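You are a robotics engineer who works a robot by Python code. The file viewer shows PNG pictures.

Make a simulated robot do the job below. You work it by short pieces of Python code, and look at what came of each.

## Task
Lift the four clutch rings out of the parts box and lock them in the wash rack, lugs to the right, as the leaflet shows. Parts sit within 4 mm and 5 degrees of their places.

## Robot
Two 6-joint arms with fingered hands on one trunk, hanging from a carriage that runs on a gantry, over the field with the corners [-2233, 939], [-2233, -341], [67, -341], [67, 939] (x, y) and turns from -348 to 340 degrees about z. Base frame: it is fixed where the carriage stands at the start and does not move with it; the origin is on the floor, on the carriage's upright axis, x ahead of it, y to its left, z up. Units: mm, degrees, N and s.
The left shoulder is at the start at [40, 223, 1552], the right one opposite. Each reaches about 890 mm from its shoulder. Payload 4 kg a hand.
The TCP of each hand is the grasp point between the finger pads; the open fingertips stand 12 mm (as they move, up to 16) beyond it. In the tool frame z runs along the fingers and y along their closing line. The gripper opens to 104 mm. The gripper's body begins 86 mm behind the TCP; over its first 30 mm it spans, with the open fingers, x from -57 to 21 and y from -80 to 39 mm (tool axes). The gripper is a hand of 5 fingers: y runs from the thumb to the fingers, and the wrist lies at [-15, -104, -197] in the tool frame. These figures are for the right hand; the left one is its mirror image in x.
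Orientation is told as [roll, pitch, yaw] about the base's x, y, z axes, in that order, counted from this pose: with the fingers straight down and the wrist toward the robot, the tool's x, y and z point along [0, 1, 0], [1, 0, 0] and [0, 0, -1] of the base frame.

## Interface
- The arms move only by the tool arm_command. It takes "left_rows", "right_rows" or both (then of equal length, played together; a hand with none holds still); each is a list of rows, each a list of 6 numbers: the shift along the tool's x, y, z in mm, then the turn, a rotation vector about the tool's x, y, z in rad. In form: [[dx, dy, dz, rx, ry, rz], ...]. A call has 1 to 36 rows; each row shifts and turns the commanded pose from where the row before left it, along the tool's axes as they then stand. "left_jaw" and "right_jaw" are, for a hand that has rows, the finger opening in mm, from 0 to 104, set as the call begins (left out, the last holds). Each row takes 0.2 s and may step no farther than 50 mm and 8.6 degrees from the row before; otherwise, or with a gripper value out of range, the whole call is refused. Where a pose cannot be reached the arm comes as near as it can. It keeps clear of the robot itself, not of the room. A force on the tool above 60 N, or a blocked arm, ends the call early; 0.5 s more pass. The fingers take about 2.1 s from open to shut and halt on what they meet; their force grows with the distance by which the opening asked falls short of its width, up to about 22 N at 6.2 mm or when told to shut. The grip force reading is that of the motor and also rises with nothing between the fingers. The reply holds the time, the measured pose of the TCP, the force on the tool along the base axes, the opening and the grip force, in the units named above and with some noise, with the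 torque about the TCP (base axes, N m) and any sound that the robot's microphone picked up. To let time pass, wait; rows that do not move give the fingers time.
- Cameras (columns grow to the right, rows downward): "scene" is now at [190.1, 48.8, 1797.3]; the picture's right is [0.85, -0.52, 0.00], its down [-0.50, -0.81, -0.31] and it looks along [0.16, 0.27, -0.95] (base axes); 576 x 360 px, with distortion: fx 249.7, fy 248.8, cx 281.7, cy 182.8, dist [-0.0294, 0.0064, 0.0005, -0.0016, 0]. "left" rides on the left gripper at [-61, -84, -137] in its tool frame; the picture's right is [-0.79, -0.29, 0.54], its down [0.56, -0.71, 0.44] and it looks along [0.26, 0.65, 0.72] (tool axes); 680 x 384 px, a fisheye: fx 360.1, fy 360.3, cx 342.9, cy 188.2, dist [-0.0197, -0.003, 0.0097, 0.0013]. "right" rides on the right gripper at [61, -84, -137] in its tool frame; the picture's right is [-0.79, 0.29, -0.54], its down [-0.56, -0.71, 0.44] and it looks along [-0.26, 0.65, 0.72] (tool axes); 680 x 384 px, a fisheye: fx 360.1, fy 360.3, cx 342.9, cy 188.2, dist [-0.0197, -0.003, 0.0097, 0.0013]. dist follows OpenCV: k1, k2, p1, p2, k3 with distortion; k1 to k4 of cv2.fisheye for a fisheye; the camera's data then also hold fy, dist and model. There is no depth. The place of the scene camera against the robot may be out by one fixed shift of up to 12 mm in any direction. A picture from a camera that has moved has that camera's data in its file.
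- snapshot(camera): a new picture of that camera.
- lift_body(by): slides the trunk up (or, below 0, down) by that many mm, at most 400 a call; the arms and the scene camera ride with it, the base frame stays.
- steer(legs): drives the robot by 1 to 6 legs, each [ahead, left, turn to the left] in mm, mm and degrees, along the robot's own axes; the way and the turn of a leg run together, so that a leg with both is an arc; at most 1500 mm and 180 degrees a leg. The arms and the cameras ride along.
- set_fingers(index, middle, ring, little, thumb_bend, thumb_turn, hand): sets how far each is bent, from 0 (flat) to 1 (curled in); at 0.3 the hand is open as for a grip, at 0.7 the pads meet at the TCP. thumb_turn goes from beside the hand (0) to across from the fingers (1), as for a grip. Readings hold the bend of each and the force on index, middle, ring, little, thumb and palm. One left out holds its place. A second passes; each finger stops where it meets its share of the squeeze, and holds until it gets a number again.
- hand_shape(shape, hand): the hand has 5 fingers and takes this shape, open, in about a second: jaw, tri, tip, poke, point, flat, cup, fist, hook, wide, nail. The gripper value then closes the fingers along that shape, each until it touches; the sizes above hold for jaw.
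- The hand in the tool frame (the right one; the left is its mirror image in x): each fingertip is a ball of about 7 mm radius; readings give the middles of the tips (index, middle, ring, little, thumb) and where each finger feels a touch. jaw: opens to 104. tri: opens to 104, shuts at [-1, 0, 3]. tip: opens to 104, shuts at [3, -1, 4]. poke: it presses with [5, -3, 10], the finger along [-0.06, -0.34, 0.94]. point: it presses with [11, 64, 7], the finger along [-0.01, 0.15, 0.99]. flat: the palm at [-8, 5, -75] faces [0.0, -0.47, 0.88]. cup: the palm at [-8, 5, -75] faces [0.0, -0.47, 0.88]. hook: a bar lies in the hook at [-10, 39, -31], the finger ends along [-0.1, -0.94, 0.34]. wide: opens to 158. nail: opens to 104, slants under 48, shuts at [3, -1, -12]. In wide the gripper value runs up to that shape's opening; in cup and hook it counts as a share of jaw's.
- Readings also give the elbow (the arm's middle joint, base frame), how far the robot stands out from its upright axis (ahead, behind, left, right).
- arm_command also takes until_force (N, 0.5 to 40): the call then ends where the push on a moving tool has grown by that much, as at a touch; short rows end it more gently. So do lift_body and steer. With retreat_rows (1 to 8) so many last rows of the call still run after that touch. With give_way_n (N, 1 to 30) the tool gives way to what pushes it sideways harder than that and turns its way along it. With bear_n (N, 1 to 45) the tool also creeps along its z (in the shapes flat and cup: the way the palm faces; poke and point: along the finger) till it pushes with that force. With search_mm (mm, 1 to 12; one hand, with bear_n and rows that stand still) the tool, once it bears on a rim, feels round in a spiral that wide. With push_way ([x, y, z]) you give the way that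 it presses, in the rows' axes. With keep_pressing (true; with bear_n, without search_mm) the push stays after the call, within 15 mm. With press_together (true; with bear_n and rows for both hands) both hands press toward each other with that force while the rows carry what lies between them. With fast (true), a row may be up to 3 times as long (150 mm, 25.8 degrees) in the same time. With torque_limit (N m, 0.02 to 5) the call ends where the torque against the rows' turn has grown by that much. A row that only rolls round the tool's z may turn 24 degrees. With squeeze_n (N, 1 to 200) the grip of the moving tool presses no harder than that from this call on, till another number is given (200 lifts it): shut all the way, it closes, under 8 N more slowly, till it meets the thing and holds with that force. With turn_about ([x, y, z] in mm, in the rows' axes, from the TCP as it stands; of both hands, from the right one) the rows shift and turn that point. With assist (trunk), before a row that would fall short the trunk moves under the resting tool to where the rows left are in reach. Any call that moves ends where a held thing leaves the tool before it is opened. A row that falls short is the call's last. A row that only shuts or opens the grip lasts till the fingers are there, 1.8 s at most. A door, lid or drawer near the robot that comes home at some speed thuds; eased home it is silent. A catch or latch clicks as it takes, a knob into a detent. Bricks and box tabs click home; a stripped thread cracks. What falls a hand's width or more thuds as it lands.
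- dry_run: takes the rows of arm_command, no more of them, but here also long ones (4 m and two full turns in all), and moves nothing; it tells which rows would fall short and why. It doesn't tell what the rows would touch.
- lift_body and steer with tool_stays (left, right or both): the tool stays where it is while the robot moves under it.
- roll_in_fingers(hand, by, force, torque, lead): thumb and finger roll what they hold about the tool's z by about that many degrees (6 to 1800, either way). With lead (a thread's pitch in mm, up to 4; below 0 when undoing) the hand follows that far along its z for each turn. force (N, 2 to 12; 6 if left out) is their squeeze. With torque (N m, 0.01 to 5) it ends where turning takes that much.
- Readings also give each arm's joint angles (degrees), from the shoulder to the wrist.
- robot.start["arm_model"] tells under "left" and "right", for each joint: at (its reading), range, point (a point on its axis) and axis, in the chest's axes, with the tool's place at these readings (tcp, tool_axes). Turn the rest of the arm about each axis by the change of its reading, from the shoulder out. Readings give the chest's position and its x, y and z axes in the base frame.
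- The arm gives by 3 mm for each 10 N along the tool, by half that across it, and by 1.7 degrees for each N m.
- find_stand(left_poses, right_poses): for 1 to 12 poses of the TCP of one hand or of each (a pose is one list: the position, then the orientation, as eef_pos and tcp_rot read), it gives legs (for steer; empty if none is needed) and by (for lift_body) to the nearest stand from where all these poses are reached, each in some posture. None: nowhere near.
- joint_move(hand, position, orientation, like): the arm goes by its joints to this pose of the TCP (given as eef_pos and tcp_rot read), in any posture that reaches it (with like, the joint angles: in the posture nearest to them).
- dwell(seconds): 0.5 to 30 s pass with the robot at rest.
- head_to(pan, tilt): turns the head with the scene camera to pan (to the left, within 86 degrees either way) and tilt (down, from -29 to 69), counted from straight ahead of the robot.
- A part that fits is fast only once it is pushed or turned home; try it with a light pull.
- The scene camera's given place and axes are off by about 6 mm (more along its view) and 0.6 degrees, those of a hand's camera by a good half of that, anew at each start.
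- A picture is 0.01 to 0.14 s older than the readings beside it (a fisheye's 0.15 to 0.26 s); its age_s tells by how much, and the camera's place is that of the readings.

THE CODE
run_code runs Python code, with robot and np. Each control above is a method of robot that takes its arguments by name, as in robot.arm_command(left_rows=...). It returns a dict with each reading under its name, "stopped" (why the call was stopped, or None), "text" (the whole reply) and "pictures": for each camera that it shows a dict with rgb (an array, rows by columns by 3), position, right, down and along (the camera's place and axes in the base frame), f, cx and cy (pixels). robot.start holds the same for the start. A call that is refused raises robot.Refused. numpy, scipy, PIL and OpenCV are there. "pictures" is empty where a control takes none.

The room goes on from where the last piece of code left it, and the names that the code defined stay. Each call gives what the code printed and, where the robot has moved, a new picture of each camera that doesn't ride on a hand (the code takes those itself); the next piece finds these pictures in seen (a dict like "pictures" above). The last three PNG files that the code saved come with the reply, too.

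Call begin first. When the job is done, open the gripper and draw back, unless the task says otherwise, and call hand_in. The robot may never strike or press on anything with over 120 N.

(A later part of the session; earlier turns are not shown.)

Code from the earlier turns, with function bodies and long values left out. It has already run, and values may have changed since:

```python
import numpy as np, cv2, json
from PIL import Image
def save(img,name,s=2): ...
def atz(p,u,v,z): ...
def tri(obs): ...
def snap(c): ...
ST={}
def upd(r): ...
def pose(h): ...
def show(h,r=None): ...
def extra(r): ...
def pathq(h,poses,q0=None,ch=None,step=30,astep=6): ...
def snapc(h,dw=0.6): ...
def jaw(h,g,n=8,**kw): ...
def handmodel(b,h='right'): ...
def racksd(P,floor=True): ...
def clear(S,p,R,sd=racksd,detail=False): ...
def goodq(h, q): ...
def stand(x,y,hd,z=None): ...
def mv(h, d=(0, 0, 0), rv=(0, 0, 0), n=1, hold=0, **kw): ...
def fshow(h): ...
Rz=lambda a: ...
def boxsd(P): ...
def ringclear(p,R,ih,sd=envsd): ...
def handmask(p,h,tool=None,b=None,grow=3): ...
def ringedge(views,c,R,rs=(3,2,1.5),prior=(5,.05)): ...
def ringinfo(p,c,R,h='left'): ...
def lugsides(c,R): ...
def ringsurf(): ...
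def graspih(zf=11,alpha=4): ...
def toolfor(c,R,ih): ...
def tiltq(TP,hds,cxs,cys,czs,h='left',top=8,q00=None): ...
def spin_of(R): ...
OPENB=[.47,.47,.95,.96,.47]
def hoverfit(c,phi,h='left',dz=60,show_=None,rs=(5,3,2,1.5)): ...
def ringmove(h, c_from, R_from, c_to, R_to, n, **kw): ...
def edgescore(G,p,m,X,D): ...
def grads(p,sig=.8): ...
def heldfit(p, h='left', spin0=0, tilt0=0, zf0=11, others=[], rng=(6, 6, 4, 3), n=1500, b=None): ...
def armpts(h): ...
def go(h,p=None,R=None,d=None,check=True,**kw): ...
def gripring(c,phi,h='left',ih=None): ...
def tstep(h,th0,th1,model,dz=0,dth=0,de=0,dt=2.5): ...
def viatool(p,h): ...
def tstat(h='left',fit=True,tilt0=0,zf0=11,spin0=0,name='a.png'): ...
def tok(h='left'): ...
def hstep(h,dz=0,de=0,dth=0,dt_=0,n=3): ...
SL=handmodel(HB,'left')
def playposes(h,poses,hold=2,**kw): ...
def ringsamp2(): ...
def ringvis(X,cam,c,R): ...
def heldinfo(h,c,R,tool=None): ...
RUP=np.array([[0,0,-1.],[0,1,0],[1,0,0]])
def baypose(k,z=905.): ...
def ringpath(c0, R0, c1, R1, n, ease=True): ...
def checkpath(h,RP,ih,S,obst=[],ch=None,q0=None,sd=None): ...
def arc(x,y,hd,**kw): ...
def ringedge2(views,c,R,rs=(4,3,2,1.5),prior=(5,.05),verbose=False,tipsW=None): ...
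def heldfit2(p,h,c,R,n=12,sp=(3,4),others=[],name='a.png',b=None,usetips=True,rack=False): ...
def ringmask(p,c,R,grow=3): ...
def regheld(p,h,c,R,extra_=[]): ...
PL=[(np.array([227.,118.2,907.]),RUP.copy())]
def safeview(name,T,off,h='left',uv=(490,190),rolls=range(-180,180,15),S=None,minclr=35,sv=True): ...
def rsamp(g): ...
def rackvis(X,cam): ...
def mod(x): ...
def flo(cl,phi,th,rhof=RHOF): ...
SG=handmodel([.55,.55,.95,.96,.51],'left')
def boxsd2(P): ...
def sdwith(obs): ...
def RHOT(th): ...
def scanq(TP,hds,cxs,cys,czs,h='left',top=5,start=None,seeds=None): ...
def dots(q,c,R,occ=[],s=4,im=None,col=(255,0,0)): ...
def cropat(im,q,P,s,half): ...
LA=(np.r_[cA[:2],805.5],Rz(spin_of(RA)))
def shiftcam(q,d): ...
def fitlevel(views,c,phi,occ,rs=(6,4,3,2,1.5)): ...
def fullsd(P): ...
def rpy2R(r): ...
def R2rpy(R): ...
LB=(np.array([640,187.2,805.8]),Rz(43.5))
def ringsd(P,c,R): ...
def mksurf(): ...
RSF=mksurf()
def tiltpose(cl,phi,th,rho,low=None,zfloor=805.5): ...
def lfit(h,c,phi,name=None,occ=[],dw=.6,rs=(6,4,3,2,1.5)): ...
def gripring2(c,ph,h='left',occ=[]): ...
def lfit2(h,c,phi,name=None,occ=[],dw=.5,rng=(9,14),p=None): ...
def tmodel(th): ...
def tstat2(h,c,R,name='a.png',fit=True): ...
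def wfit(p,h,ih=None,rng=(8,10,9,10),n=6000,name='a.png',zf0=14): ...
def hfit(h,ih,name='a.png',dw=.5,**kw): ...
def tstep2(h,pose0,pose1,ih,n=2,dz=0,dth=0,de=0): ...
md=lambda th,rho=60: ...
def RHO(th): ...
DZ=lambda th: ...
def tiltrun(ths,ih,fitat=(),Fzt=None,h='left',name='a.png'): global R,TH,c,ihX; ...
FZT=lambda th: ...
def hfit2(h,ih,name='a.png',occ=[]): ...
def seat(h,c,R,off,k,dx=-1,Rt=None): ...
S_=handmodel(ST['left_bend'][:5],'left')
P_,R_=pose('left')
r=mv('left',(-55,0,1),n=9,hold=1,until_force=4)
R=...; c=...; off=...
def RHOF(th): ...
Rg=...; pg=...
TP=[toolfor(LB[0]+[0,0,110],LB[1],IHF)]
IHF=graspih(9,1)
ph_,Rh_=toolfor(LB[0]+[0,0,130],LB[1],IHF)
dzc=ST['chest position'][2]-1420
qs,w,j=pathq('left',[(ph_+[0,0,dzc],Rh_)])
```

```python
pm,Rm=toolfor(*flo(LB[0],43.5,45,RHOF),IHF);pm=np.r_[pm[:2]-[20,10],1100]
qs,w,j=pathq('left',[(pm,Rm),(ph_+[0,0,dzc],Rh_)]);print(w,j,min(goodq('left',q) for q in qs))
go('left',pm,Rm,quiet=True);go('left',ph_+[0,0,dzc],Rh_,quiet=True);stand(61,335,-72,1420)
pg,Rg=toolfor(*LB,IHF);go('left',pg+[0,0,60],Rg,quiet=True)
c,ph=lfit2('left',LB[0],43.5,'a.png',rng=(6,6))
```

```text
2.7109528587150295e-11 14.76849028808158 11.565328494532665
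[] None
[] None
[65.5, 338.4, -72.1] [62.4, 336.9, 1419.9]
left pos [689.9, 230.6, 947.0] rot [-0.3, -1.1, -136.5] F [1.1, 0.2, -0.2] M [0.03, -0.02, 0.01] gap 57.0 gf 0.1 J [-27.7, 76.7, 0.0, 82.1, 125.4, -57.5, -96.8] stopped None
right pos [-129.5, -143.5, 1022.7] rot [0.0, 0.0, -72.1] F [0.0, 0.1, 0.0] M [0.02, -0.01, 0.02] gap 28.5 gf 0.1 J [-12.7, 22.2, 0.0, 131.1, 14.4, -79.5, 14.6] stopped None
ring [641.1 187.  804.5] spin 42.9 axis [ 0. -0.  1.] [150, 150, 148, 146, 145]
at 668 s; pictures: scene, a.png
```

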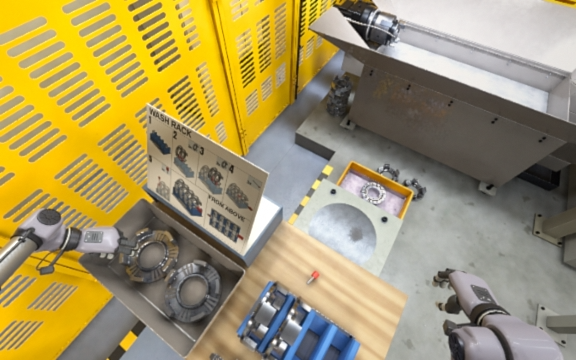

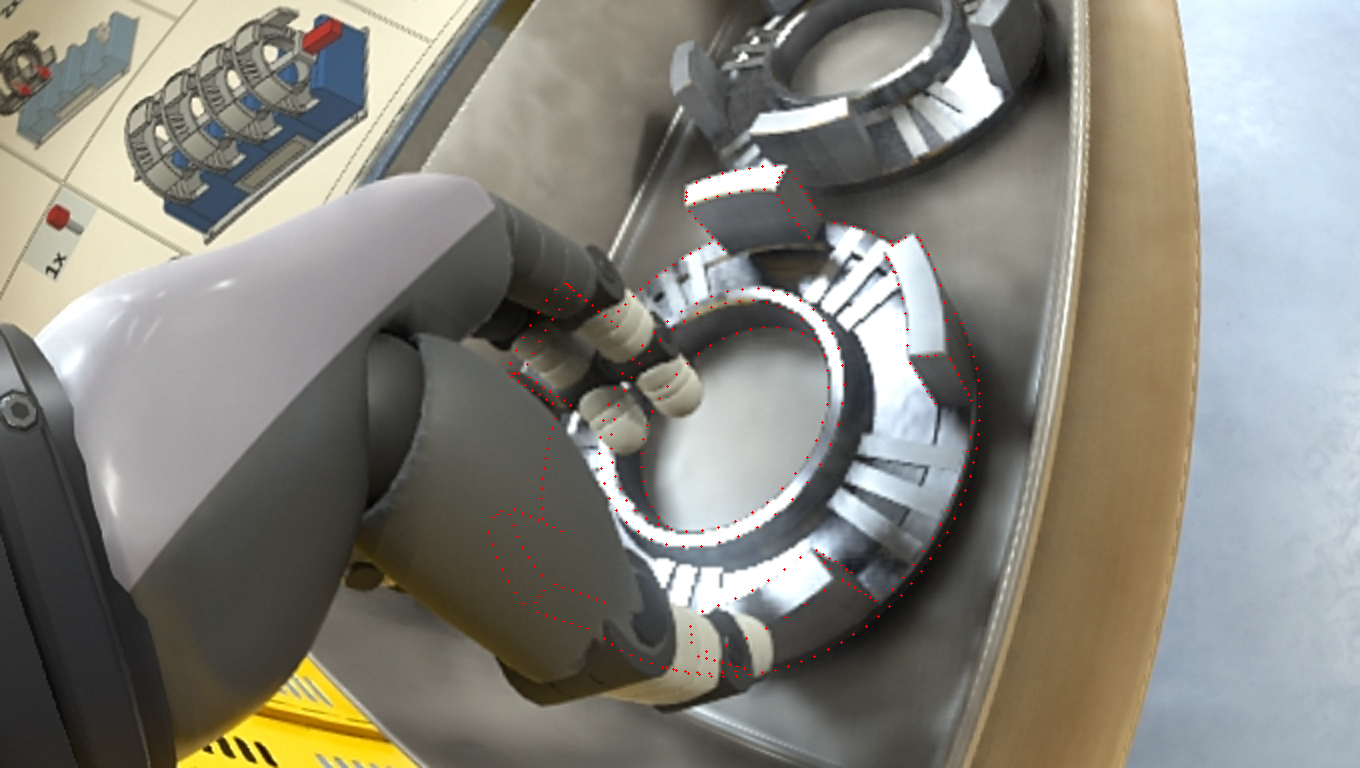

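```python
c=np.r_[c[:2],805.];pg,Rg=toolfor(c,Rz(ph),IHF)
r=go('left',pg+[0,0,8],Rg,step=5,until_force=4,quiet=True);print(r['stopped'])
c2,ph2=lfit2('left',c,ph,rng=(3,3));c=np.r_[c2[:2],805.];ph=ph2;pg,Rg=toolfor(c,Rz(ph),IHF)
go('left',pg+[0,0,4],Rg,step=2,quiet=True)
r=mv('left',(0,0,-9),n=9,until_force=2.5);print(r['stopped']);fshow('left');print(ST['left_touch'])
if r['stopped']: mv('left',(0,0,1.5),n=1,hold=1)
jaw('left',0,n=8);fshow('left')
PHI=ph;EAX=Rz(PHI)[:,0];TAX=np.array([EAX[1],-EAX[0],0]);LM=(c.copy(),Rz(PHI))
c,R,ihC=hfit('left',IHF,zf0=8,rng=(4,4,5,4),n=3000)
```

```text
None
ring [642.8 188.4 804.3] spin 43.0 axis [ 0. -0.  1.] [122, 117, 115, 108, 91]
stopped in row 8 (left hand): the force on the tool changed by as much as was asked; the commanded pose now lies on the row's line, as far along as the tool got
left pos [691.6, 232.5, 817.4] rot [0.3, -1.1, -137.0] F [-0.1, -0.5, 0.6] M [0.04, 0.03, 0.02] gap 56.6 gf 0.1 J [0.3, 48.0, 0.0, 52.1, 94.2, -74.0, -109.0] stopped stopped in row 8 (left hand): the force on the tool changed by as much as was asked; the commanded pose now lies on the row's line, as far along as the tool got
   ff [0.0, 0.1, 0.0, 0.1, 0.6, 0.0] tips [[-9.0, 34.9, 3.8], [10.6, 35.2, 4.8], [25.8, -7.0, -56.5], [42.2, -8.8, -61.7], [-0.1, -35.8, 2.6]]
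[None, None, None, None, [-4.2, -39.9, 12.0]]
left pos [690.9, 230.9, 816.3] rot [0.3, -1.2, -137.1] F [-1.6, -2.2, -0.2] M [-0.01, 0.0, -0.02] gap 38.8 gf 21.7 J [0.2, 48.1, 0.0, 52.4, 94.4, -74.0, -108.9] stopped None
   ff [11.8, 10.1, 0.1, 0.0, 19.3, 0.0] tips [[-7.8, 28.0, 3.5], [9.8, 28.8, 4.1], [26.8, -4.9, -65.7], [43.0, -6.8, -69.8], [1.5, -27.2, 2.6]]
[99, 90, 90, 87, 86, 84] centre [640.3 187.  804.4] tilt 0.6 az -10.6 lean -53.8 rel [-0.2  2.4  0.3] tips [[38.9, 5.3, 8.8], [38.0, -12.3, 8.2], [94.5, -4.0, 7.6]]
   far z 803.8 rho 92.3 lat -0.4
at 678 s; pictures: scene, a.png
```

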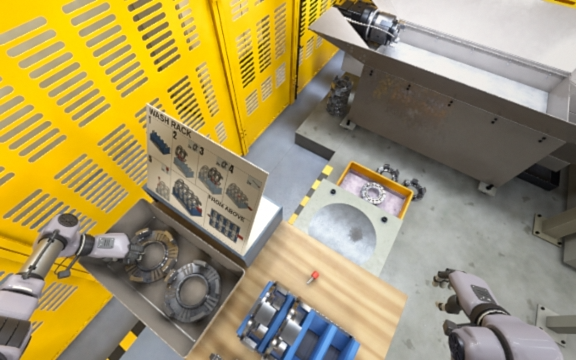

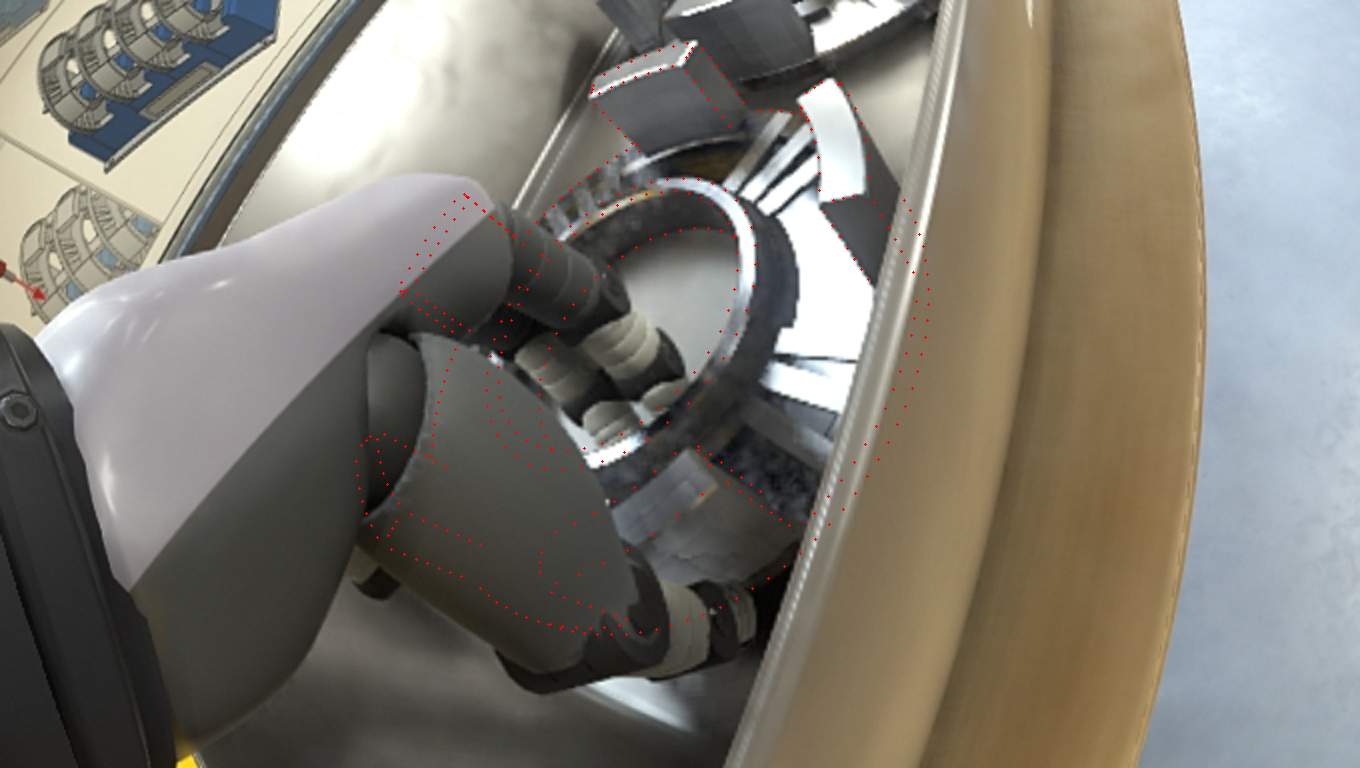

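```python
LM=(np.r_[c[:2],804.6],Rz(PHI))
def RHOF(th): return float(np.interp(th,[0,15,25,35,45,55,90],[89.5,87,76,58,38,24,20]))
def tmodel(th): return tiltpose(LM[0],PHI,th,RHOF(th),None,zfloor=LM[0][2])
DZ=lambda th:float(np.interp(th,[0,8,20,28,45,60,80],[0,1,1.5,2,3,4,5.5]))
ihC=(ihC[0],IHF[1]);TH=0;ihX=ihC
tiltrun([1.5,3,5,7,10,13,16,20,24,28,32,36,40],ihC,fitat=(7,16,28,40))
```

```text
1.5 (-0.2 0.0 0.2)  Fz -9.8 Fe 0.2 Ft 1.1 Mt 0.02 Me 0.02 Mz 0.05 ff [11.6, 8.4, 18.5] J [-2.0, 49.0, 0.0, 56.0, 94.0, -73.0, -106.0] None
3 (0.1 0.0 0.2)  Fz -11.3 Fe -0.4 Ft -0.2 Mt -0.06 Me 0.0 Mz 0.05 ff [11.7, 8.7, 18.1] J [-4.0, 49.0, 0.0, 60.0, 92.0, -71.0, -103.0] None
5 (-0.4 0.0 0.2)  Fz -11.6 Fe -1.7 Ft -0.1 Mt 0.16 Me -0.04 Mz 0.01 ff [11.8, 9.8, 17.7] J [-7.0, 51.0, 0.0, 65.0, 92.0, -69.0, -99.0] None
7 (1.1 0.0 0.2)  Fz -11.6 Fe -1.9 Ft 0.9 Mt 0.04 Me 0.01 Mz 0.01 ff [12.3, 10.0, 17.6] J [-9.0, 52.0, 0.0, 70.0, 89.0, -68.0, -94.0] None
[116, 114, 114, 114, 113, 112] centre [640.6 188.1 812.4] tilt 6.1 az 38.7 lean -4.9 rel [-0.4  4.4  0.9] tips [[39.9, 8.3, 12.3], [37.8, -9.8, 13.3], [93.8, -0.4, 15.0]]
   far z 802.9 rho 88.0 lat 0.3
10 (0.4 0.0 0.2)  Fz -10.9 Fe -2.3 Ft -0.2 Mt -0.01 Me 0.02 Mz -0.01 ff [12.4, 10.4, 17.7] J [-12.0, 53.0, 0.0, 76.0, 85.0, -66.0, -88.0] None
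13 (-0.1 0.0 0.1)  Fz -11.6 Fe -2.3 Ft 0.2 Mt 0.01 Me 0.02 Mz 0.0 ff [12.9, 10.6, 17.8] J [-14.0, 53.0, 0.0, 80.0, 81.0, -65.0, -83.0] None
16 (0.0 0.0 0.1)  Fz -12.1 Fe -3.6 Ft 1.1 Mt -0.06 Me -0.03 Mz 0.0 ff [13.4, 10.8, 17.5] J [-15.0, 54.0, 0.0, 84.0, 77.0, -65.0, -78.0] None
[118, 118, 118, 116, 116, 115] centre [640.8 187.4 826.9] tilt 15.0 az 40.1 lean -3.3 rel [-0.2  4.8  0.5] tips [[39.8, 7.4, 11.7], [37.8, -10.6, 12.7], [93.7, -0.9, 14.9]]
   far z 803.8 rho 85.8 lat 0.8
20 (-0.2 0.0 0.2)  Fz -11.8 Fe -1.3 Ft 0.6 Mt 0.02 Me -0.01 Mz -0.1 ff [13.0, 11.3, 17.6] J [-16.0, 54.0, 0.0, 88.0, 72.0, -66.0, -73.0] None
24 (0.2 0.0 0.2)  Fz -11.3 Fe -2.0 Ft 0.1 Mt 0.04 Me -0.01 Mz -0.03 ff [13.7, 10.9, 17.5] J [-17.0, 54.0, 0.0, 92.0, 67.0, -69.0, -68.0] None
28 (0.3 0.0 0.2)  Fz -11.3 Fe -2.3 Ft 0.2 Mt -0.07 Me -0.03 Mz 0.0 ff [14.2, 11.8, 17.6] J [-17.0, 54.0, 0.0, 94.0, 61.0, -72.0, -64.0] None
[128, 126, 125, 125, 125, 117] centre [647.7 193.4 847. ] tilt 28.1 az 39.2 lean -4.3 rel [-1.5  4.1  1.3] tips [[40.5, 6.2, 8.6], [38.3, -11.9, 9.2], [93.7, -2.9, 10.2]]
   far z 805.0 rho 69.3 lat 1.8
32 (-0.3 0.0 0.2)  Fz -12.6 Fe -1.4 Ft 0.0 Mt -0.04 Me -0.04 Mz -0.01 ff [14.6, 12.2, 17.1] J [-17.0, 53.0, 0.0, 97.0, 56.0, -75.0, -61.0] None
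36 (-0.3 -0.3 0.2)  Fz -13.1 Fe -0.8 Ft 0.6 Mt 0.09 Me -0.05 Mz -0.01 ff [14.9, 12.4, 17.1] J [-16.0, 52.0, 0.0, 99.0, 51.0, -79.0, -58.0] None
40 (0.6 -0.2 0.2)  Fz -12.1 Fe -2.3 Ft -0.4 Mt -0.06 Me -0.01 Mz -0.03 ff [14.9, 12.5, 16.7] J [-14.0, 49.0, 0.0, 100.0, 44.0, -84.0, -57.0] None
[139, 139, 138, 138, 138, 137] centre [656.1 200.6 861.5] tilt 39.6 az 39.3 lean -3.3 rel [-2.   4.6  0.7] tips [[39.6, 6.9, 10.5], [37.9, -10.9, 11.1], [94.7, -1.7, 12.1]]
   far z 804.6 rho 48.2 lat 1.6
at 692 s; pictures: scene, a.png
```

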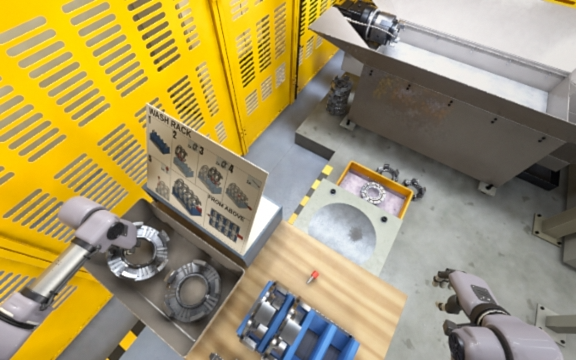

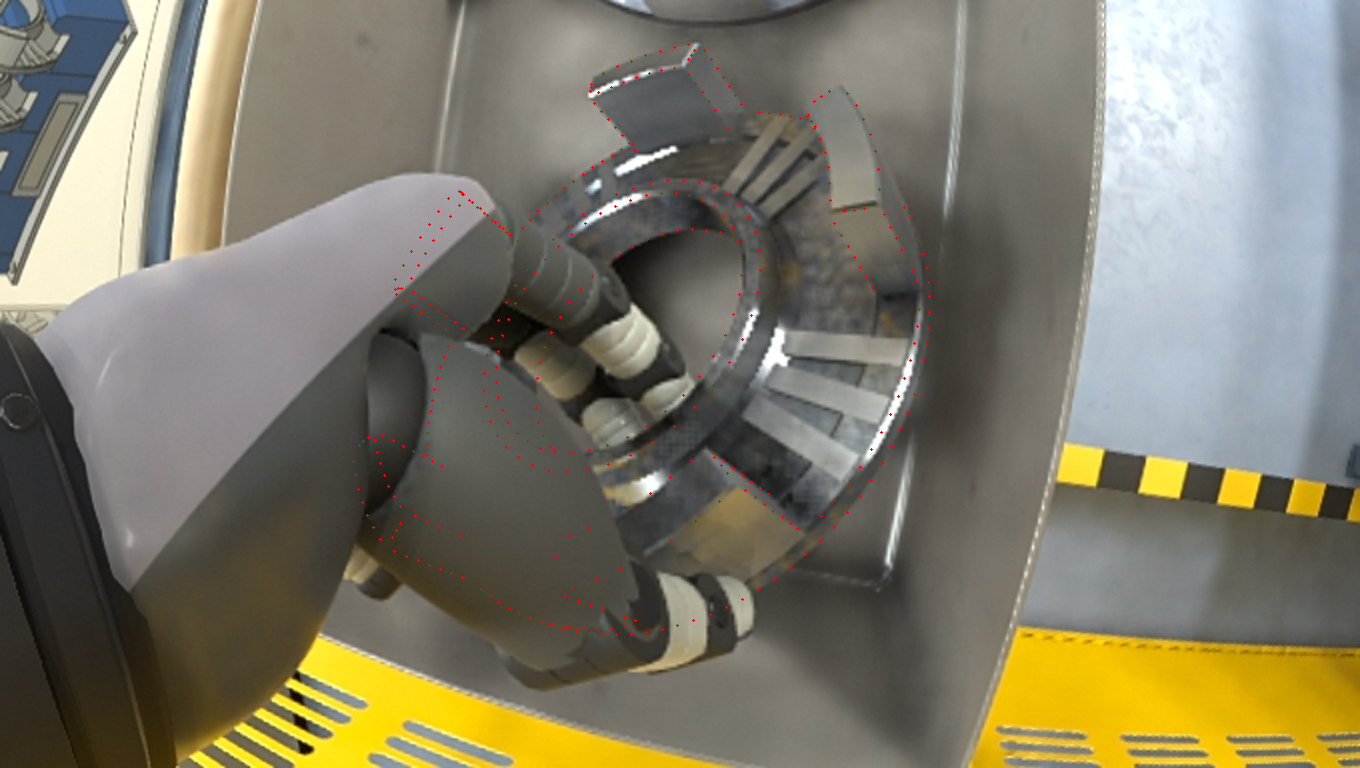

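```python
r=upd(robot.lift_body(by=65,tool_stays='left'));print(extra(r),r['stopped']);tstat2('left',c,R)
FZT=lambda th:float(np.interp(th,[40,55,65,80],[-12.5,-13.5,-14.5,-16]))
ok=tiltrun([44,48,52,56,60,63,66,69,72,75,78,81,84],ihC,fitat=(52,63,72,84),Fzt=FZT)
X=RSF@R.T+c;print('box',boxsd(X[X[:,2]>830]).min(),'LA',ringsd(X,*LA).min())
```

```text
[] None
  Fz -11.9 Fe -0.7 Ft -0.6 Mt -0.03 Me -0.02 Mz -0.01 ff [14.0, 12.0, 17.0] J [-9.0, 38.0, 0.0, 88.0, 36.0, -81.0, -66.0] None
44 (-0.2 -0.1 0.5)  Fz -12.7 Fe -2.5 Ft 0.3 Mt 0.01 Me 0.04 Mz -0.04 ff [14.9, 12.9, 16.3] J [-8.0, 36.0, 0.0, 88.0, 30.0, -84.0, -65.0] None
48 (0.1 -0.5 0.4)  Fz -13.4 Fe -1.2 Ft -0.7 Mt 0.02 Me 0.01 Mz -0.01 ff [15.3, 12.9, 16.6] J [-6.0, 34.0, 0.0, 89.0, 23.0, -87.0, -65.0] None
52 (0.1 -0.2 0.2)  Fz -13.5 Fe -1.9 Ft 0.1 Mt 0.01 Me 0.04 Mz -0.07 ff [15.8, 13.3, 16.0] J [-5.0, 31.0, 0.0, 89.0, 17.0, -90.0, -65.0] None
[128, 127, 127, 126, 125, 125] centre [661.8 204.9 874.2] tilt 51.8 az 40.1 lean -3.1 rel [-2.1  4.7  1.3] tips [[39.3, 7.7, 12.4], [38.5, -10.7, 12.5], [93.1, -1.2, 14.5]]
   far z 803.9 rho 27.6 lat 3.6
56 (0.2 -0.2 0.5)  Fz -13.9 Fe -1.4 Ft 0.6 Mt 0.08 Me -0.02 Mz 0.03 ff [16.1, 14.0, 16.1] J [-3.0, 28.0, 0.0, 88.0, 10.0, -93.0, -66.0] None
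60 (0.5 -0.3 0.3)  Fz -12.7 Fe -0.2 Ft 0.5 Mt 0.02 Me -0.03 Mz 0.03 ff [16.2, 13.4, 16.7] J [-2.0, 24.0, 0.0, 86.0, 2.0, -95.0, -66.0] None
63 (-0.0 -0.0 0.7)  Fz -15.7 Fe -1.8 Ft 0.4 Mt 0.05 Me -0.03 Mz -0.02 ff [17.1, 14.6, 15.7] J [-0.0, 21.0, 0.0, 85.0, -4.0, -96.0, -67.0] None
[128, 127, 127, 127, 127, 126] centre [656.1 201.2 884.2] tilt 64.0 az 41.1 lean -2.6 rel [-1.4  4.2  1.9] tips [[39.3, 6.8, 14.3], [37.5, -10.8, 13.8], [93.9, -2.8, 15.0]]
   far z 803.9 rho 18.0 lat 3.1
66 (0.3 -0.3 0.3)  Fz -13.7 Fe -1.3 Ft 0.3 Mt 0.07 Me -0.09 Mz 0.03 ff [17.2, 14.5, 15.7] J [1.0, 18.0, 0.0, 83.0, -9.0, -97.0, -67.0] None
69 (0.3 -0.3 0.6)  Fz -15.8 Fe -1.0 Ft -0.2 Mt 0.06 Me -0.03 Mz -0.01 ff [17.3, 15.2, 15.7] J [3.0, 16.0, 0.0, 81.0, -15.0, -97.0, -68.0] None
72 (0.2 -0.2 0.0)  Fz -14.7 Fe -0.3 Ft 0.2 Mt 0.05 Me -0.02 Mz 0.02 ff [16.9, 14.7, 16.3] J [4.0, 14.0, 0.0, 78.0, -20.0, -97.0, -68.0] None
[138, 138, 137, 137, 136, 136] centre [645.7 192.6 890. ] tilt 73.9 az 41.3 lean -2.0 rel [-1.6  3.9  1.7] tips [[39.7, 5.4, 12.4], [38.0, -12.2, 11.9], [94.3, -4.1, 12.8]]
   far z 804.1 rho 17.0 lat 2.0
75 (0.1 -0.2 0.4)  Fz -14.2 Fe -0.4 Ft -0.5 Mt -0.04 Me 0.01 Mz -0.04 ff [16.8, 15.1, 15.7] J [6.0, 12.0, 0.0, 75.0, -25.0, -97.0, -67.0] None
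78 (-0.5 -0.1 0.7)  Fz -14.9 Fe -1.0 Ft 0.7 Mt 0.02 Me -0.02 Mz 0.0 ff [17.1, 15.3, 16.5] J [6.0, 10.0, 0.0, 74.0, -29.0, -97.0, -67.0] None
81 (-0.2 -0.2 0.5)  Fz -15.1 Fe 0.1 Ft -0.3 Mt -0.04 Me -0.02 Mz -0.03 ff [17.9, 15.1, 15.7] J [7.0, 8.0, 0.0, 71.0, -33.0, -97.0, -66.0] None
84 (-0.7 0.0 0.3)  Fz -15.2 Fe -0.2 Ft -0.4 Mt -0.01 Me -0.04 Mz 0.03 ff [18.3, 15.1, 16.0] J [8.0, 7.0, 0.0, 68.0, -37.0, -97.0, -65.0] None
[135, 135, 135, 134, 134, 131] centre [634.5 182.2 893. ] tilt 85.7 az 43.5 lean -1.8 rel [0.5 2.7 1.8] tips [[39.2, 7.1, 13.2], [38.5, -11.5, 13.1], [93.3, -2.7, 14.2]]
   far z 803.8 rho 14.2 lat 2.4
box 24.861375539417864 LA 21.376333496307694
at 709 s; pictures: scene, a.png
```

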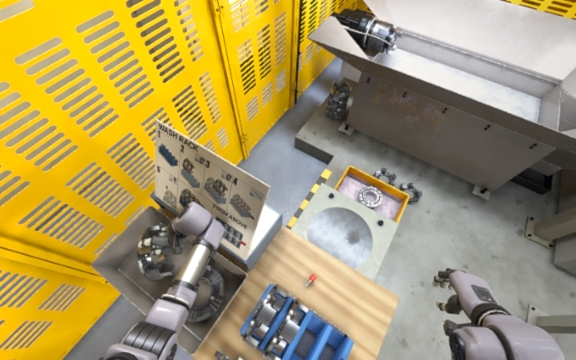

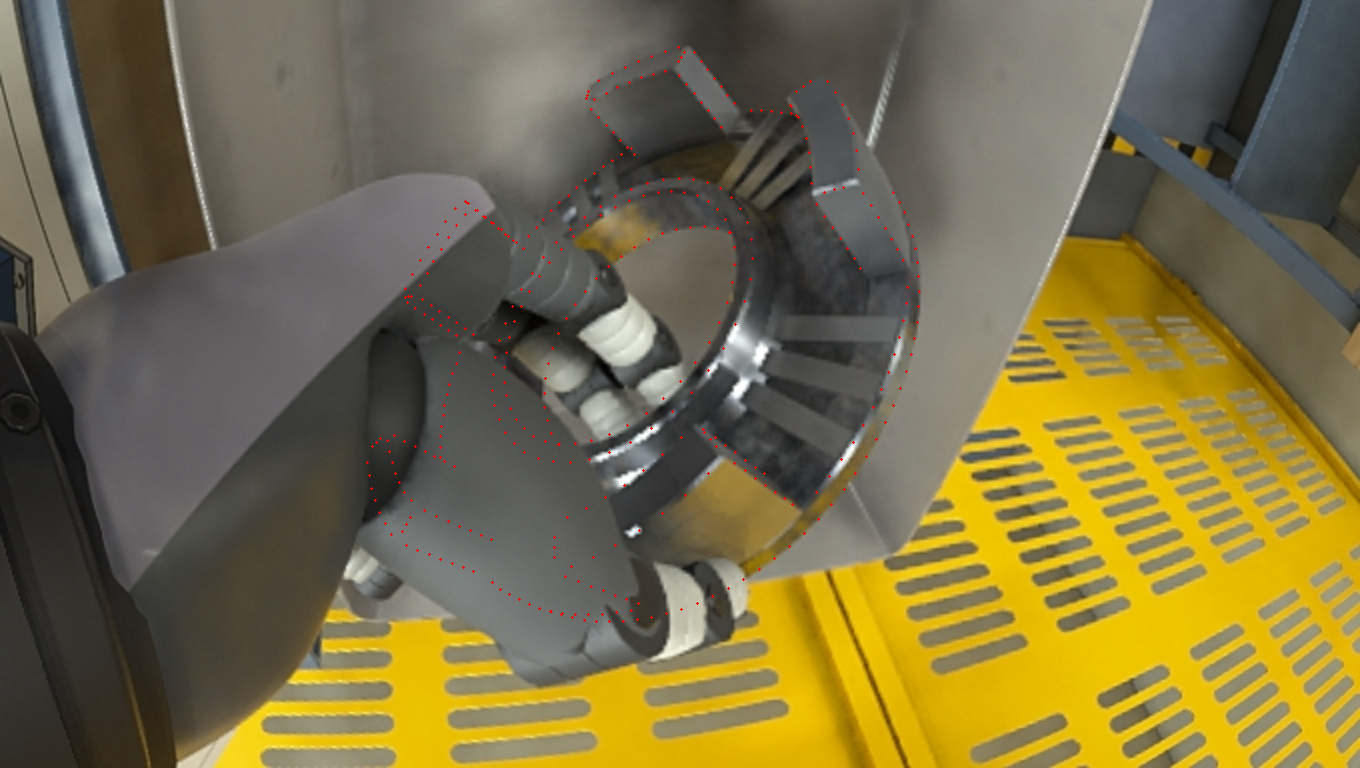

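```python
hstep('left',dz=14,dth=2,n=6);tstat2('left',c,R)
c,R,ihC=hfit('left',ihX,zf0=13,rng=(5,6,5,8),n=3000)
RP=ringpath(c,R,np.array([620,185,1030.]),Rz(18)@RUP,26);TP,ok,qs=checkpath('left',RP,ihC,SL,[LA])
if ok:
    playposes('left',TP);fshow('left')
    r=upd(robot.lift_body(by=92,until_force=15));print(extra(r),r['stopped'])
    c,R,ihC=hfit('left',ihC,zf0=13,rng=(5,6,5,8),n=3000)
cb,Rb=baypose(2,906.5);cb[0]-=1
TP=[toolfor(cb+[0,0,210],Rb,ihC),toolfor(cb+[0,0,60],Rb,ihC),toolfor(cb,Rb,ihC)];TP.append((TP[-1][0]+[-50,0,0],TP[-1][1]));TP.append((TP[-1][0]+[-25,0,50],TP[-1][1]))
print(clear(SL,*TP[2],sdwith(PL),True),[round(clear(S_,TP[2][0]-[d,0,4],TP[2][1],racksd),1) for d in(0,10,20,30,40,50)])
o=scanq(TP,[-84],[-620,-560,-500],[360,410,460],[ST['chest position'][2]],top=4,seeds=[ST['left_joint angles']])
```

```text
Fz -19.5 Fe -1.8 Ft -0.2 Mt -0.1 Me -0.02 Mz 0.01 ff [18.8, 17.6, 14.5] J [9.0, 6.0, 0.0, 69.0, -38.0, -98.0, -66.0] None
[128, 127, 126, 126, 125, 122] centre [637.2 183.5 905.6] tilt 88.5 az 43.9 lean -1.4 rel [0.9 1.6 1.4] tips [[39.6, 8.6, 12.8], [38.1, -10.4, 13.5], [92.6, -1.0, 14.0]]
   far z 816.1 rho 6.9 lat 2.7
ring clr 12.2 hand clr 51.0 ikerr 0.0 jump 2.2 margin 15.5 qend [  -6.    3.    0.  107.  -49.  -98. -100.]
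left pos [604.6, 179.3, 1105.4] rot [-38.3, 87.2, 158.8] F [0.0, 0.1, -19.5] M [-0.08, 0.1, -0.02] gap 44.5 gf 21.6 J [-6.1, 2.6, 0.0, 107.4, -49.0, -97.9, -100.1] stopped None
   ff [19.1, 17.2, 0.0, 0.1, 14.6, 0.0] tips [[-9.1, 35.0, 4.9], [10.0, 36.0, 4.6], [26.8, -4.9, -65.7], [43.0, -6.8, -69.8], [-0.8, -18.2, 1.7]]
[] None
[142, 142, 140, 140, 139, 139] centre [ 619.   185.3 1122.4] tilt 90.7 az 17.2 lean -0.5 rel [0.2 1.3 2.1] tips [[40.2, 8.4, 11.8], [38.5, -10.7, 12.2], [93.2, -1.9, 12.5]]
   far z 1032.9 rho 16.1 lat -12.1
{'index': 32.8, 'middle': 29.8, 'ring': 32.1, 'little': 43.9, 'thumb': 27.0, 'palm': 36.0, 'wrist': 91.1} [np.float64(26.9), np.float64(20.6), np.float64(15.6), np.float64(10.8), np.float64(6.1), np.float64(0.9)]
27.8 -84 -620 360 1578.2 [28, 48, 33, 40, 40] [-16.  41.   0. 101. -11. -87. -85.] [ -9.  17.   0.  74. -36. -68. -79.]
23.6 -84 -560 410 1578.2 [24, 40, 33, 30, 28] [ -4.  26.   0.  98. -25. -91. -96.] [ -2.   9.   0.  71. -45. -71. -80.]
22.3 -84 -560 360 1578.2 [22, 42, 40, 32, 30] [-15.  31.   0. 107. -20. -93. -90.] [-11.  10.   0.  79. -43. -72. -79.]
20.4 -84 -620 410 1578.2 [29, 44, 20, 31, 38] [ -4.  34.   0.  92. -17. -86. -93.] [ -0.  15.   0.  66. -39. -67. -81.]
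at 725 s; pictures: scene, a.png
```

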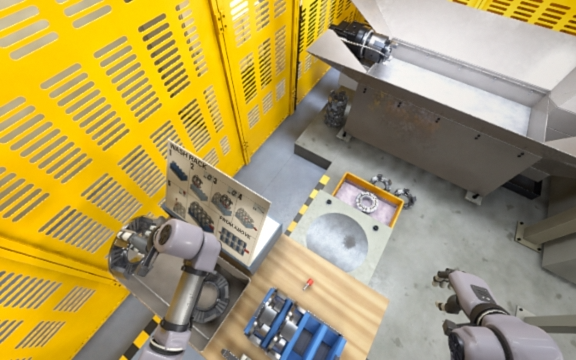

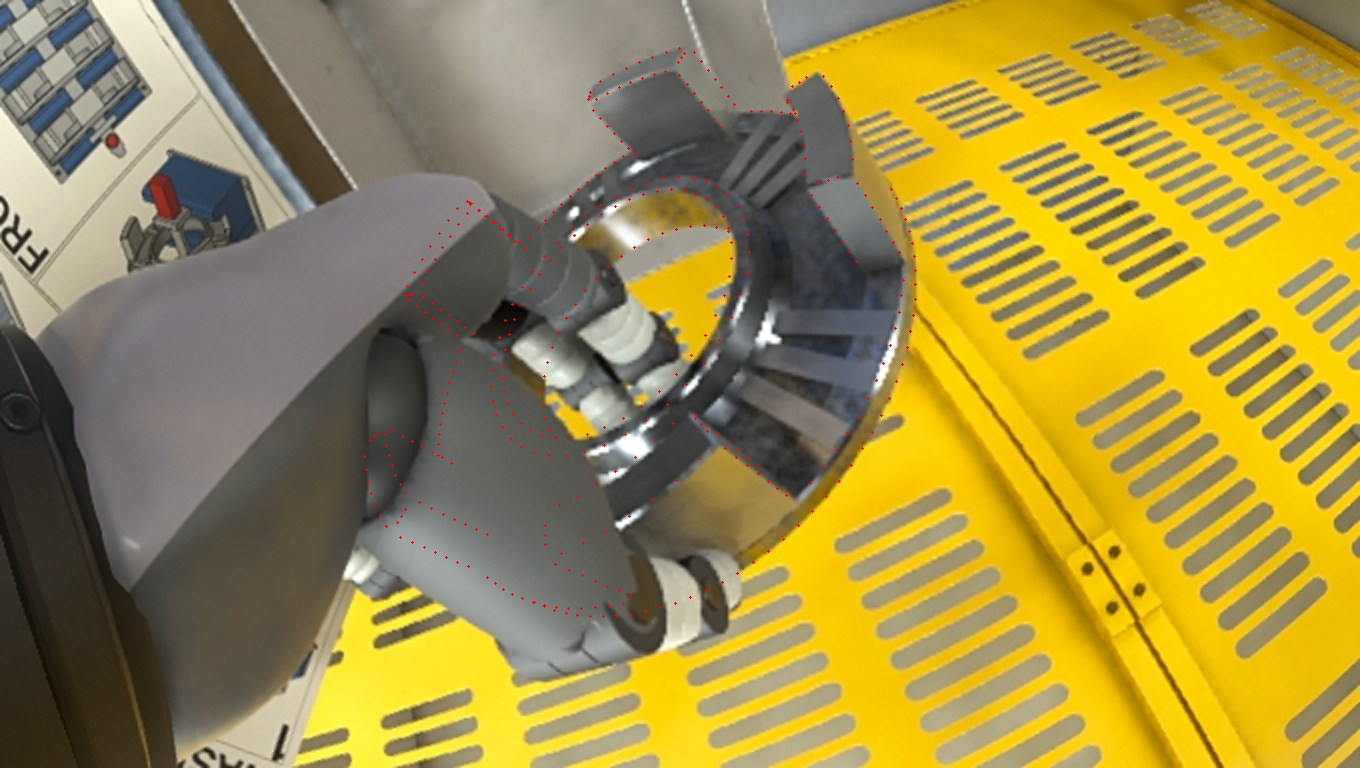

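```python
arc(-330,385,-84,until_force=15);sA=snap('scene');save(sA['rgb'][150:360,330:576],'b.png',4)
arc(-487,385,-84,until_force=15);upd(robot.dwell(seconds=.5));sB=snap('scene');save(sB['rgb'][150:360,330:576],'c.png',4);show('right');print(sA['position'],sB['position'])
```

```text
[] None [-329.9, 382.7, -84.0] 733.2
[] None [-488.6, 387.3, -84.2] 736.9
right pos [-777.4, -43.1, 1179.2] rot [-0.1, 0.0, -84.2] F [-0.1, 0.7, 0.8] M [0.01, -0.02, 0.03] gap 28.5 gf 0.1 J [-12.7, 22.2, 0.0, 131.2, 14.4, -79.6, 14.6] stopped None
[-287.9  155.3 1835.8] [-445.3  157.6 1835.8]
at 737 s; pictures: scene, b.png, c.png
```

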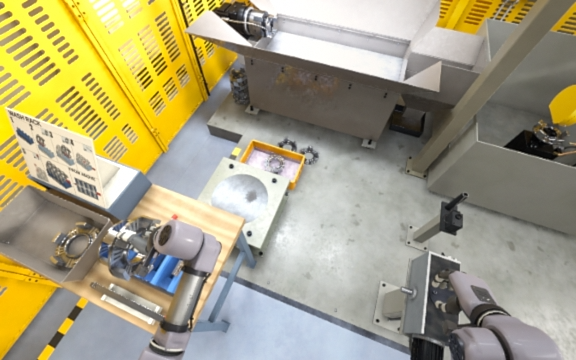

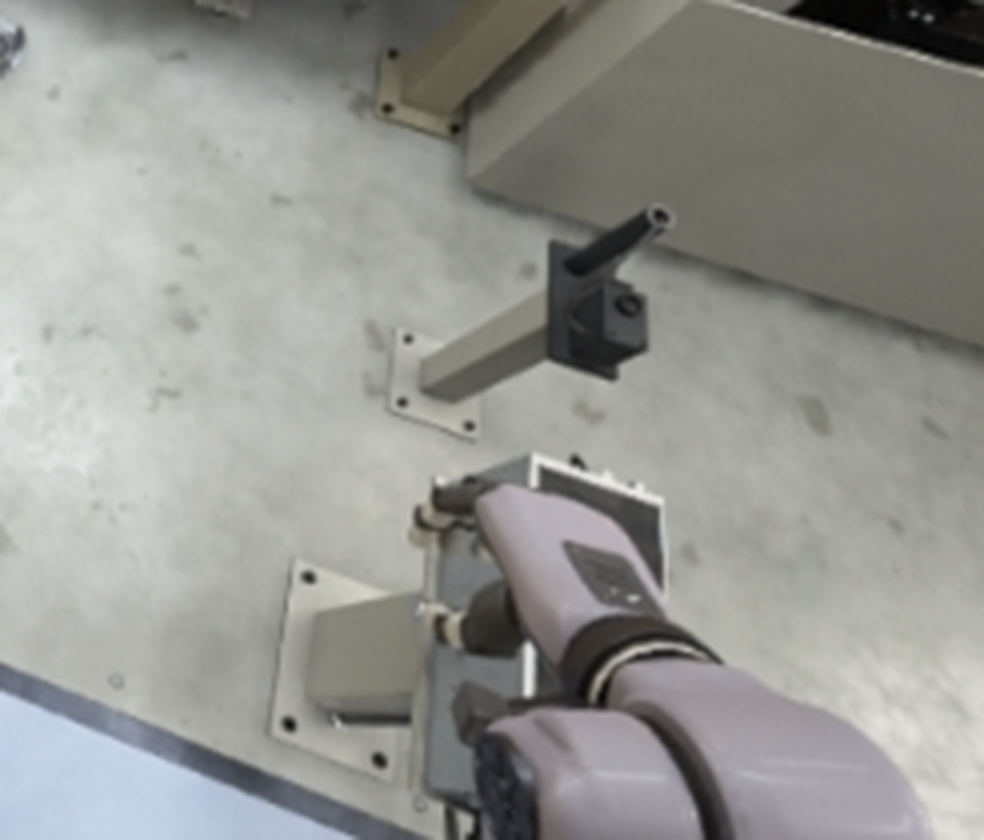

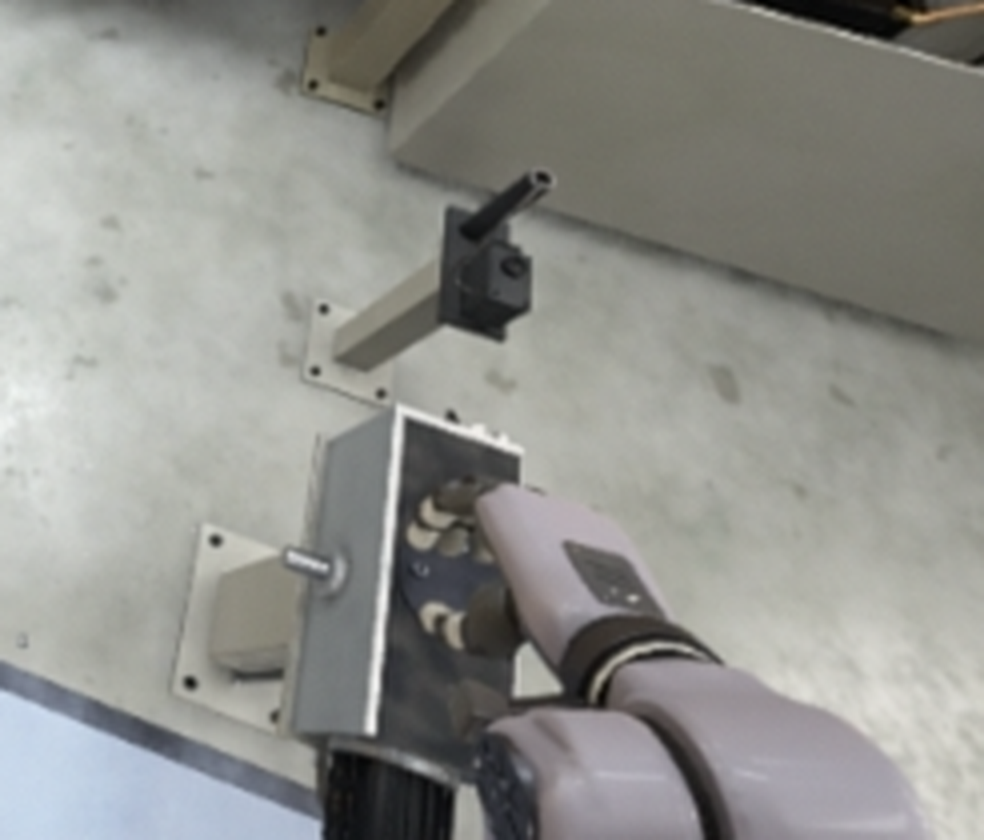

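```python
Pm=tri([(sA,330+532/4,150+456/4),(sB,330+398/4,150+406/4)]);print(Pm)
Pm=np.array(Pm[0] if isinstance(Pm,tuple) else Pm)
print('near corner',atz(sB,330+372/4,150+735/4,Pm[2]),'motor',atz(sB,330+390/4,150+830/4,Pm[2]-50))
if Pm[2]<1080:
    arc(-555,385,-84,until_force=15)
    P_,R_=pose('left');c,R=P_+R_@ihC[0],R_@ihC[1]
    RP=ringpath(c,R,cb+[-4,0,200],Rb,14)+ringpath(cb+[-4,0,200],Rb,cb+[-1,0,90],Rb,12);TP,ok,qs=checkpath('left',RP,ihC,SL,PL,sd=sdwith(PL))
    if ok: playposes('left',TP);fshow('left');c,R,ihC,off=hfit2('left',ihC,occ=PL)
```

```text
(array([-1007.8,  -383.2,   632.9]), [[0.1, -0.2], [-0.1, 0.2]])
near corner [-1013.17   -17.43   632.9 ] motor [-1063.99    57.61   582.9 ]
[] None [-554.9, 385.7, -83.8] 739.5
ring clr 21.8 hand clr 45.1 ikerr 0.0 jump 2.8 margin 17.5 qend [ -7.  19.   0.  80. -33. -74. -85.]
left pos [72.4, 116.1, 1072.4] rot [-35.7, 86.6, 144.5] F [0.0, 0.5, -18.8] M [-0.06, 0.09, -0.01] gap 44.2 gf 21.8 J [-6.4, 19.3, 0.0, 79.8, -32.5, -73.9, -84.8] stopped None
   ff [19.2, 16.9, 0.1, 0.0, 14.7, 0.0] tips [[-9.1, 35.0, 4.9], [10.0, 36.0, 4.6], [26.8, -4.9, -65.7], [43.0, -6.8, -69.8], [-0.8, -18.2, 1.7]]
[124, 123, 123, 123, 122, 122] centre [ 87.4 119.6 996.6] tilt 89.2 az 1.0 lean -0.3 rel [1.  2.  2.3] tips [[39.4, 5.3, 12.9], [37.7, -13.7, 13.6], [92.3, -5.0, 14.4]]
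rack seen at offset [0.7 1.6 1.1] 72
at 746 s; pictures: scene, a.png
```

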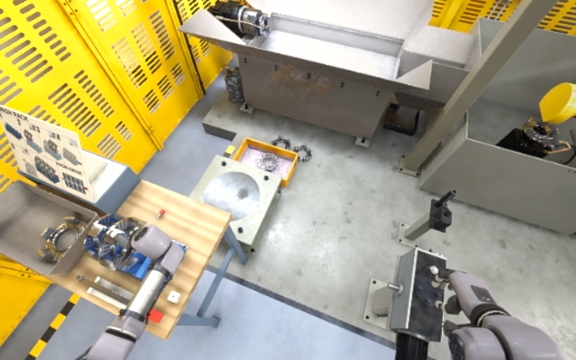

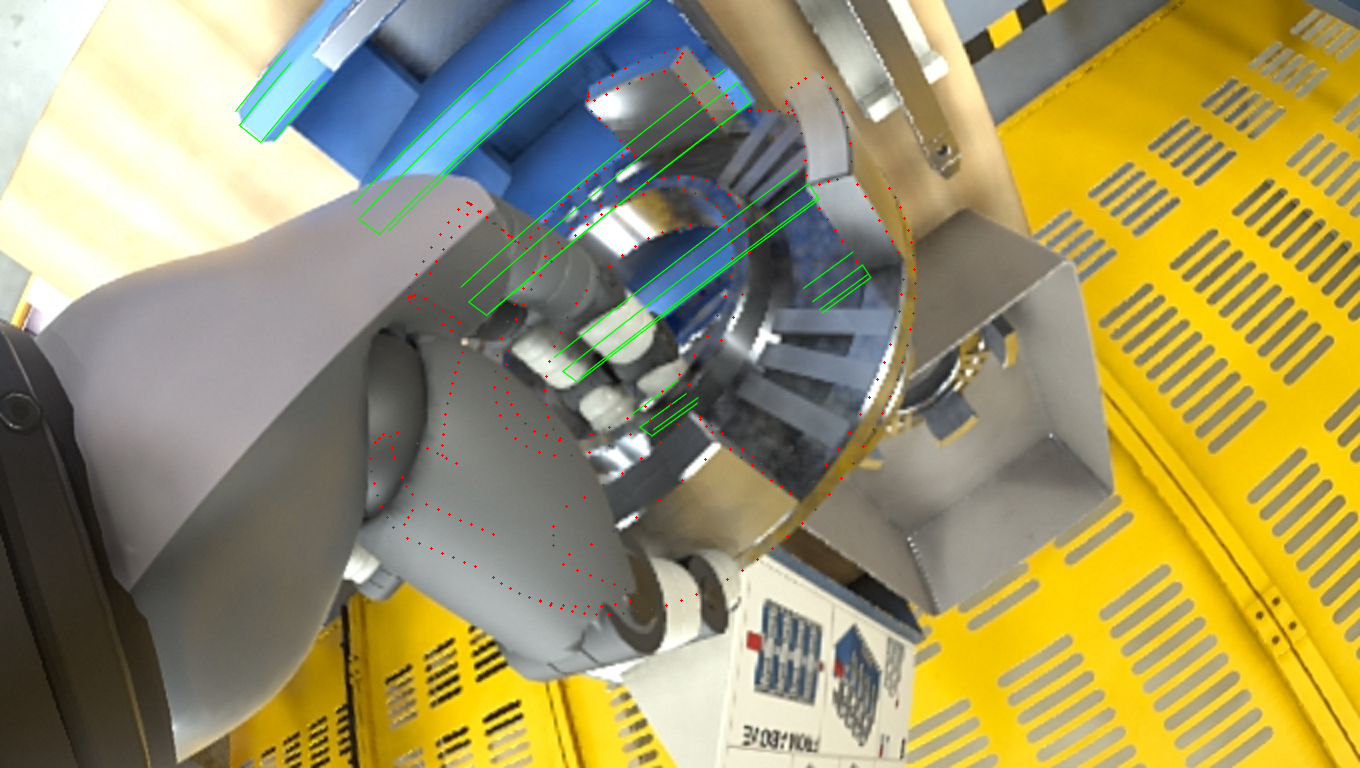

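```python
ok=seat('left',c,R,off,2)
c,R,ihX,off=hfit2('left',ihC,occ=PL);fshow('left')
```

```text
left pos [71.2, 114.9, 989.9] rot [-49.9, 86.9, 129.3] F [0.1, 0.5, -18.0] M [-0.06, 0.14, 0.0] gap 44.2 gf 22.1 J [-0.6, 15.4, 0.0, 57.2, -42.1, -59.9, -74.3] stopped None
   ff [19.1, 16.8, 0.1, 0.0, 14.6, 0.0] tips [[-9.1, 35.0, 4.9], [10.0, 36.0, 4.6], [26.8, -4.9, -65.7], [43.0, -6.8, -69.8], [-0.8, -18.2, 1.7]]
left pos [71.8, 115.8, 985.4] rot [-51.4, 86.8, 127.7] F [-0.3, 1.5, -18.2] M [-0.03, 0.12, 0.01] gap 44.5 gf 21.9 J [0.2, 15.2, 0.0, 54.7, -43.1, -58.6, -73.1] stopped stopped in row 6 (left hand): the force on the tool changed by as much as was asked; the commanded pose now lies on the row's line, as far along as the tool got
   ff [18.4, 16.8, 0.0, 0.1, 15.1, 0.0] tips [[-9.1, 35.0, 4.9], [10.0, 36.0, 4.6], [26.8, -4.9, -65.7], [43.0, -6.8, -69.8], [-0.8, -18.2, 1.7]]
[-0.   0.4 -2.5] [73.1, 116.9, 983.5] [0.1, 3.6, -13.7] [-0.01, 0.09, -0.01]
[ 0.   0.9 -2.5] [74.0, 116.2, 980.9] [0.7, 0.8, -10.2] [0.06, 0.06, -0.02]
[ 0.1  0.2 -2.5] [74.0, 115.3, 979.9] [0.5, 2.3, -4.1] [0.03, -0.08, 0.0]
[ 0.   0.6 -1.1] [73.9, 115.4, 979.6] [0.3, 1.5, -1.7] [0.03, -0.1, -0.01]
[121, 118, 116, 106, 100, 98] centre [ 89.2 120.4 908.3] tilt 89.8 az -0.6 lean 0.5 rel [0.2 2.7 2. ] tips [[39.2, 4.8, 12.3], [37.5, -13.2, 12.0], [93.8, -7.3, 13.1]]
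rack seen at offset [1.5 2.3 0.1] 34
left pos [73.9, 115.4, 979.6] rot [-57.9, 87.1, 121.4] F [-0.5, 0.0, -2.1] M [0.03, -0.11, -0.02] gap 40.0 gf 22.0 J [0.6, 15.0, 0.0, 52.6, -44.5, -57.5, -71.5] stopped None
   ff [12.3, 11.4, 0.0, 0.1, 21.3, 0.0] tips [[-8.3, 32.3, 4.0], [9.8, 33.4, 4.4], [26.8, -4.9, -65.7], [43.0, -6.8, -69.8], [1.9, -22.6, 2.0]]
at 757 s; pictures: scene, a.png
```

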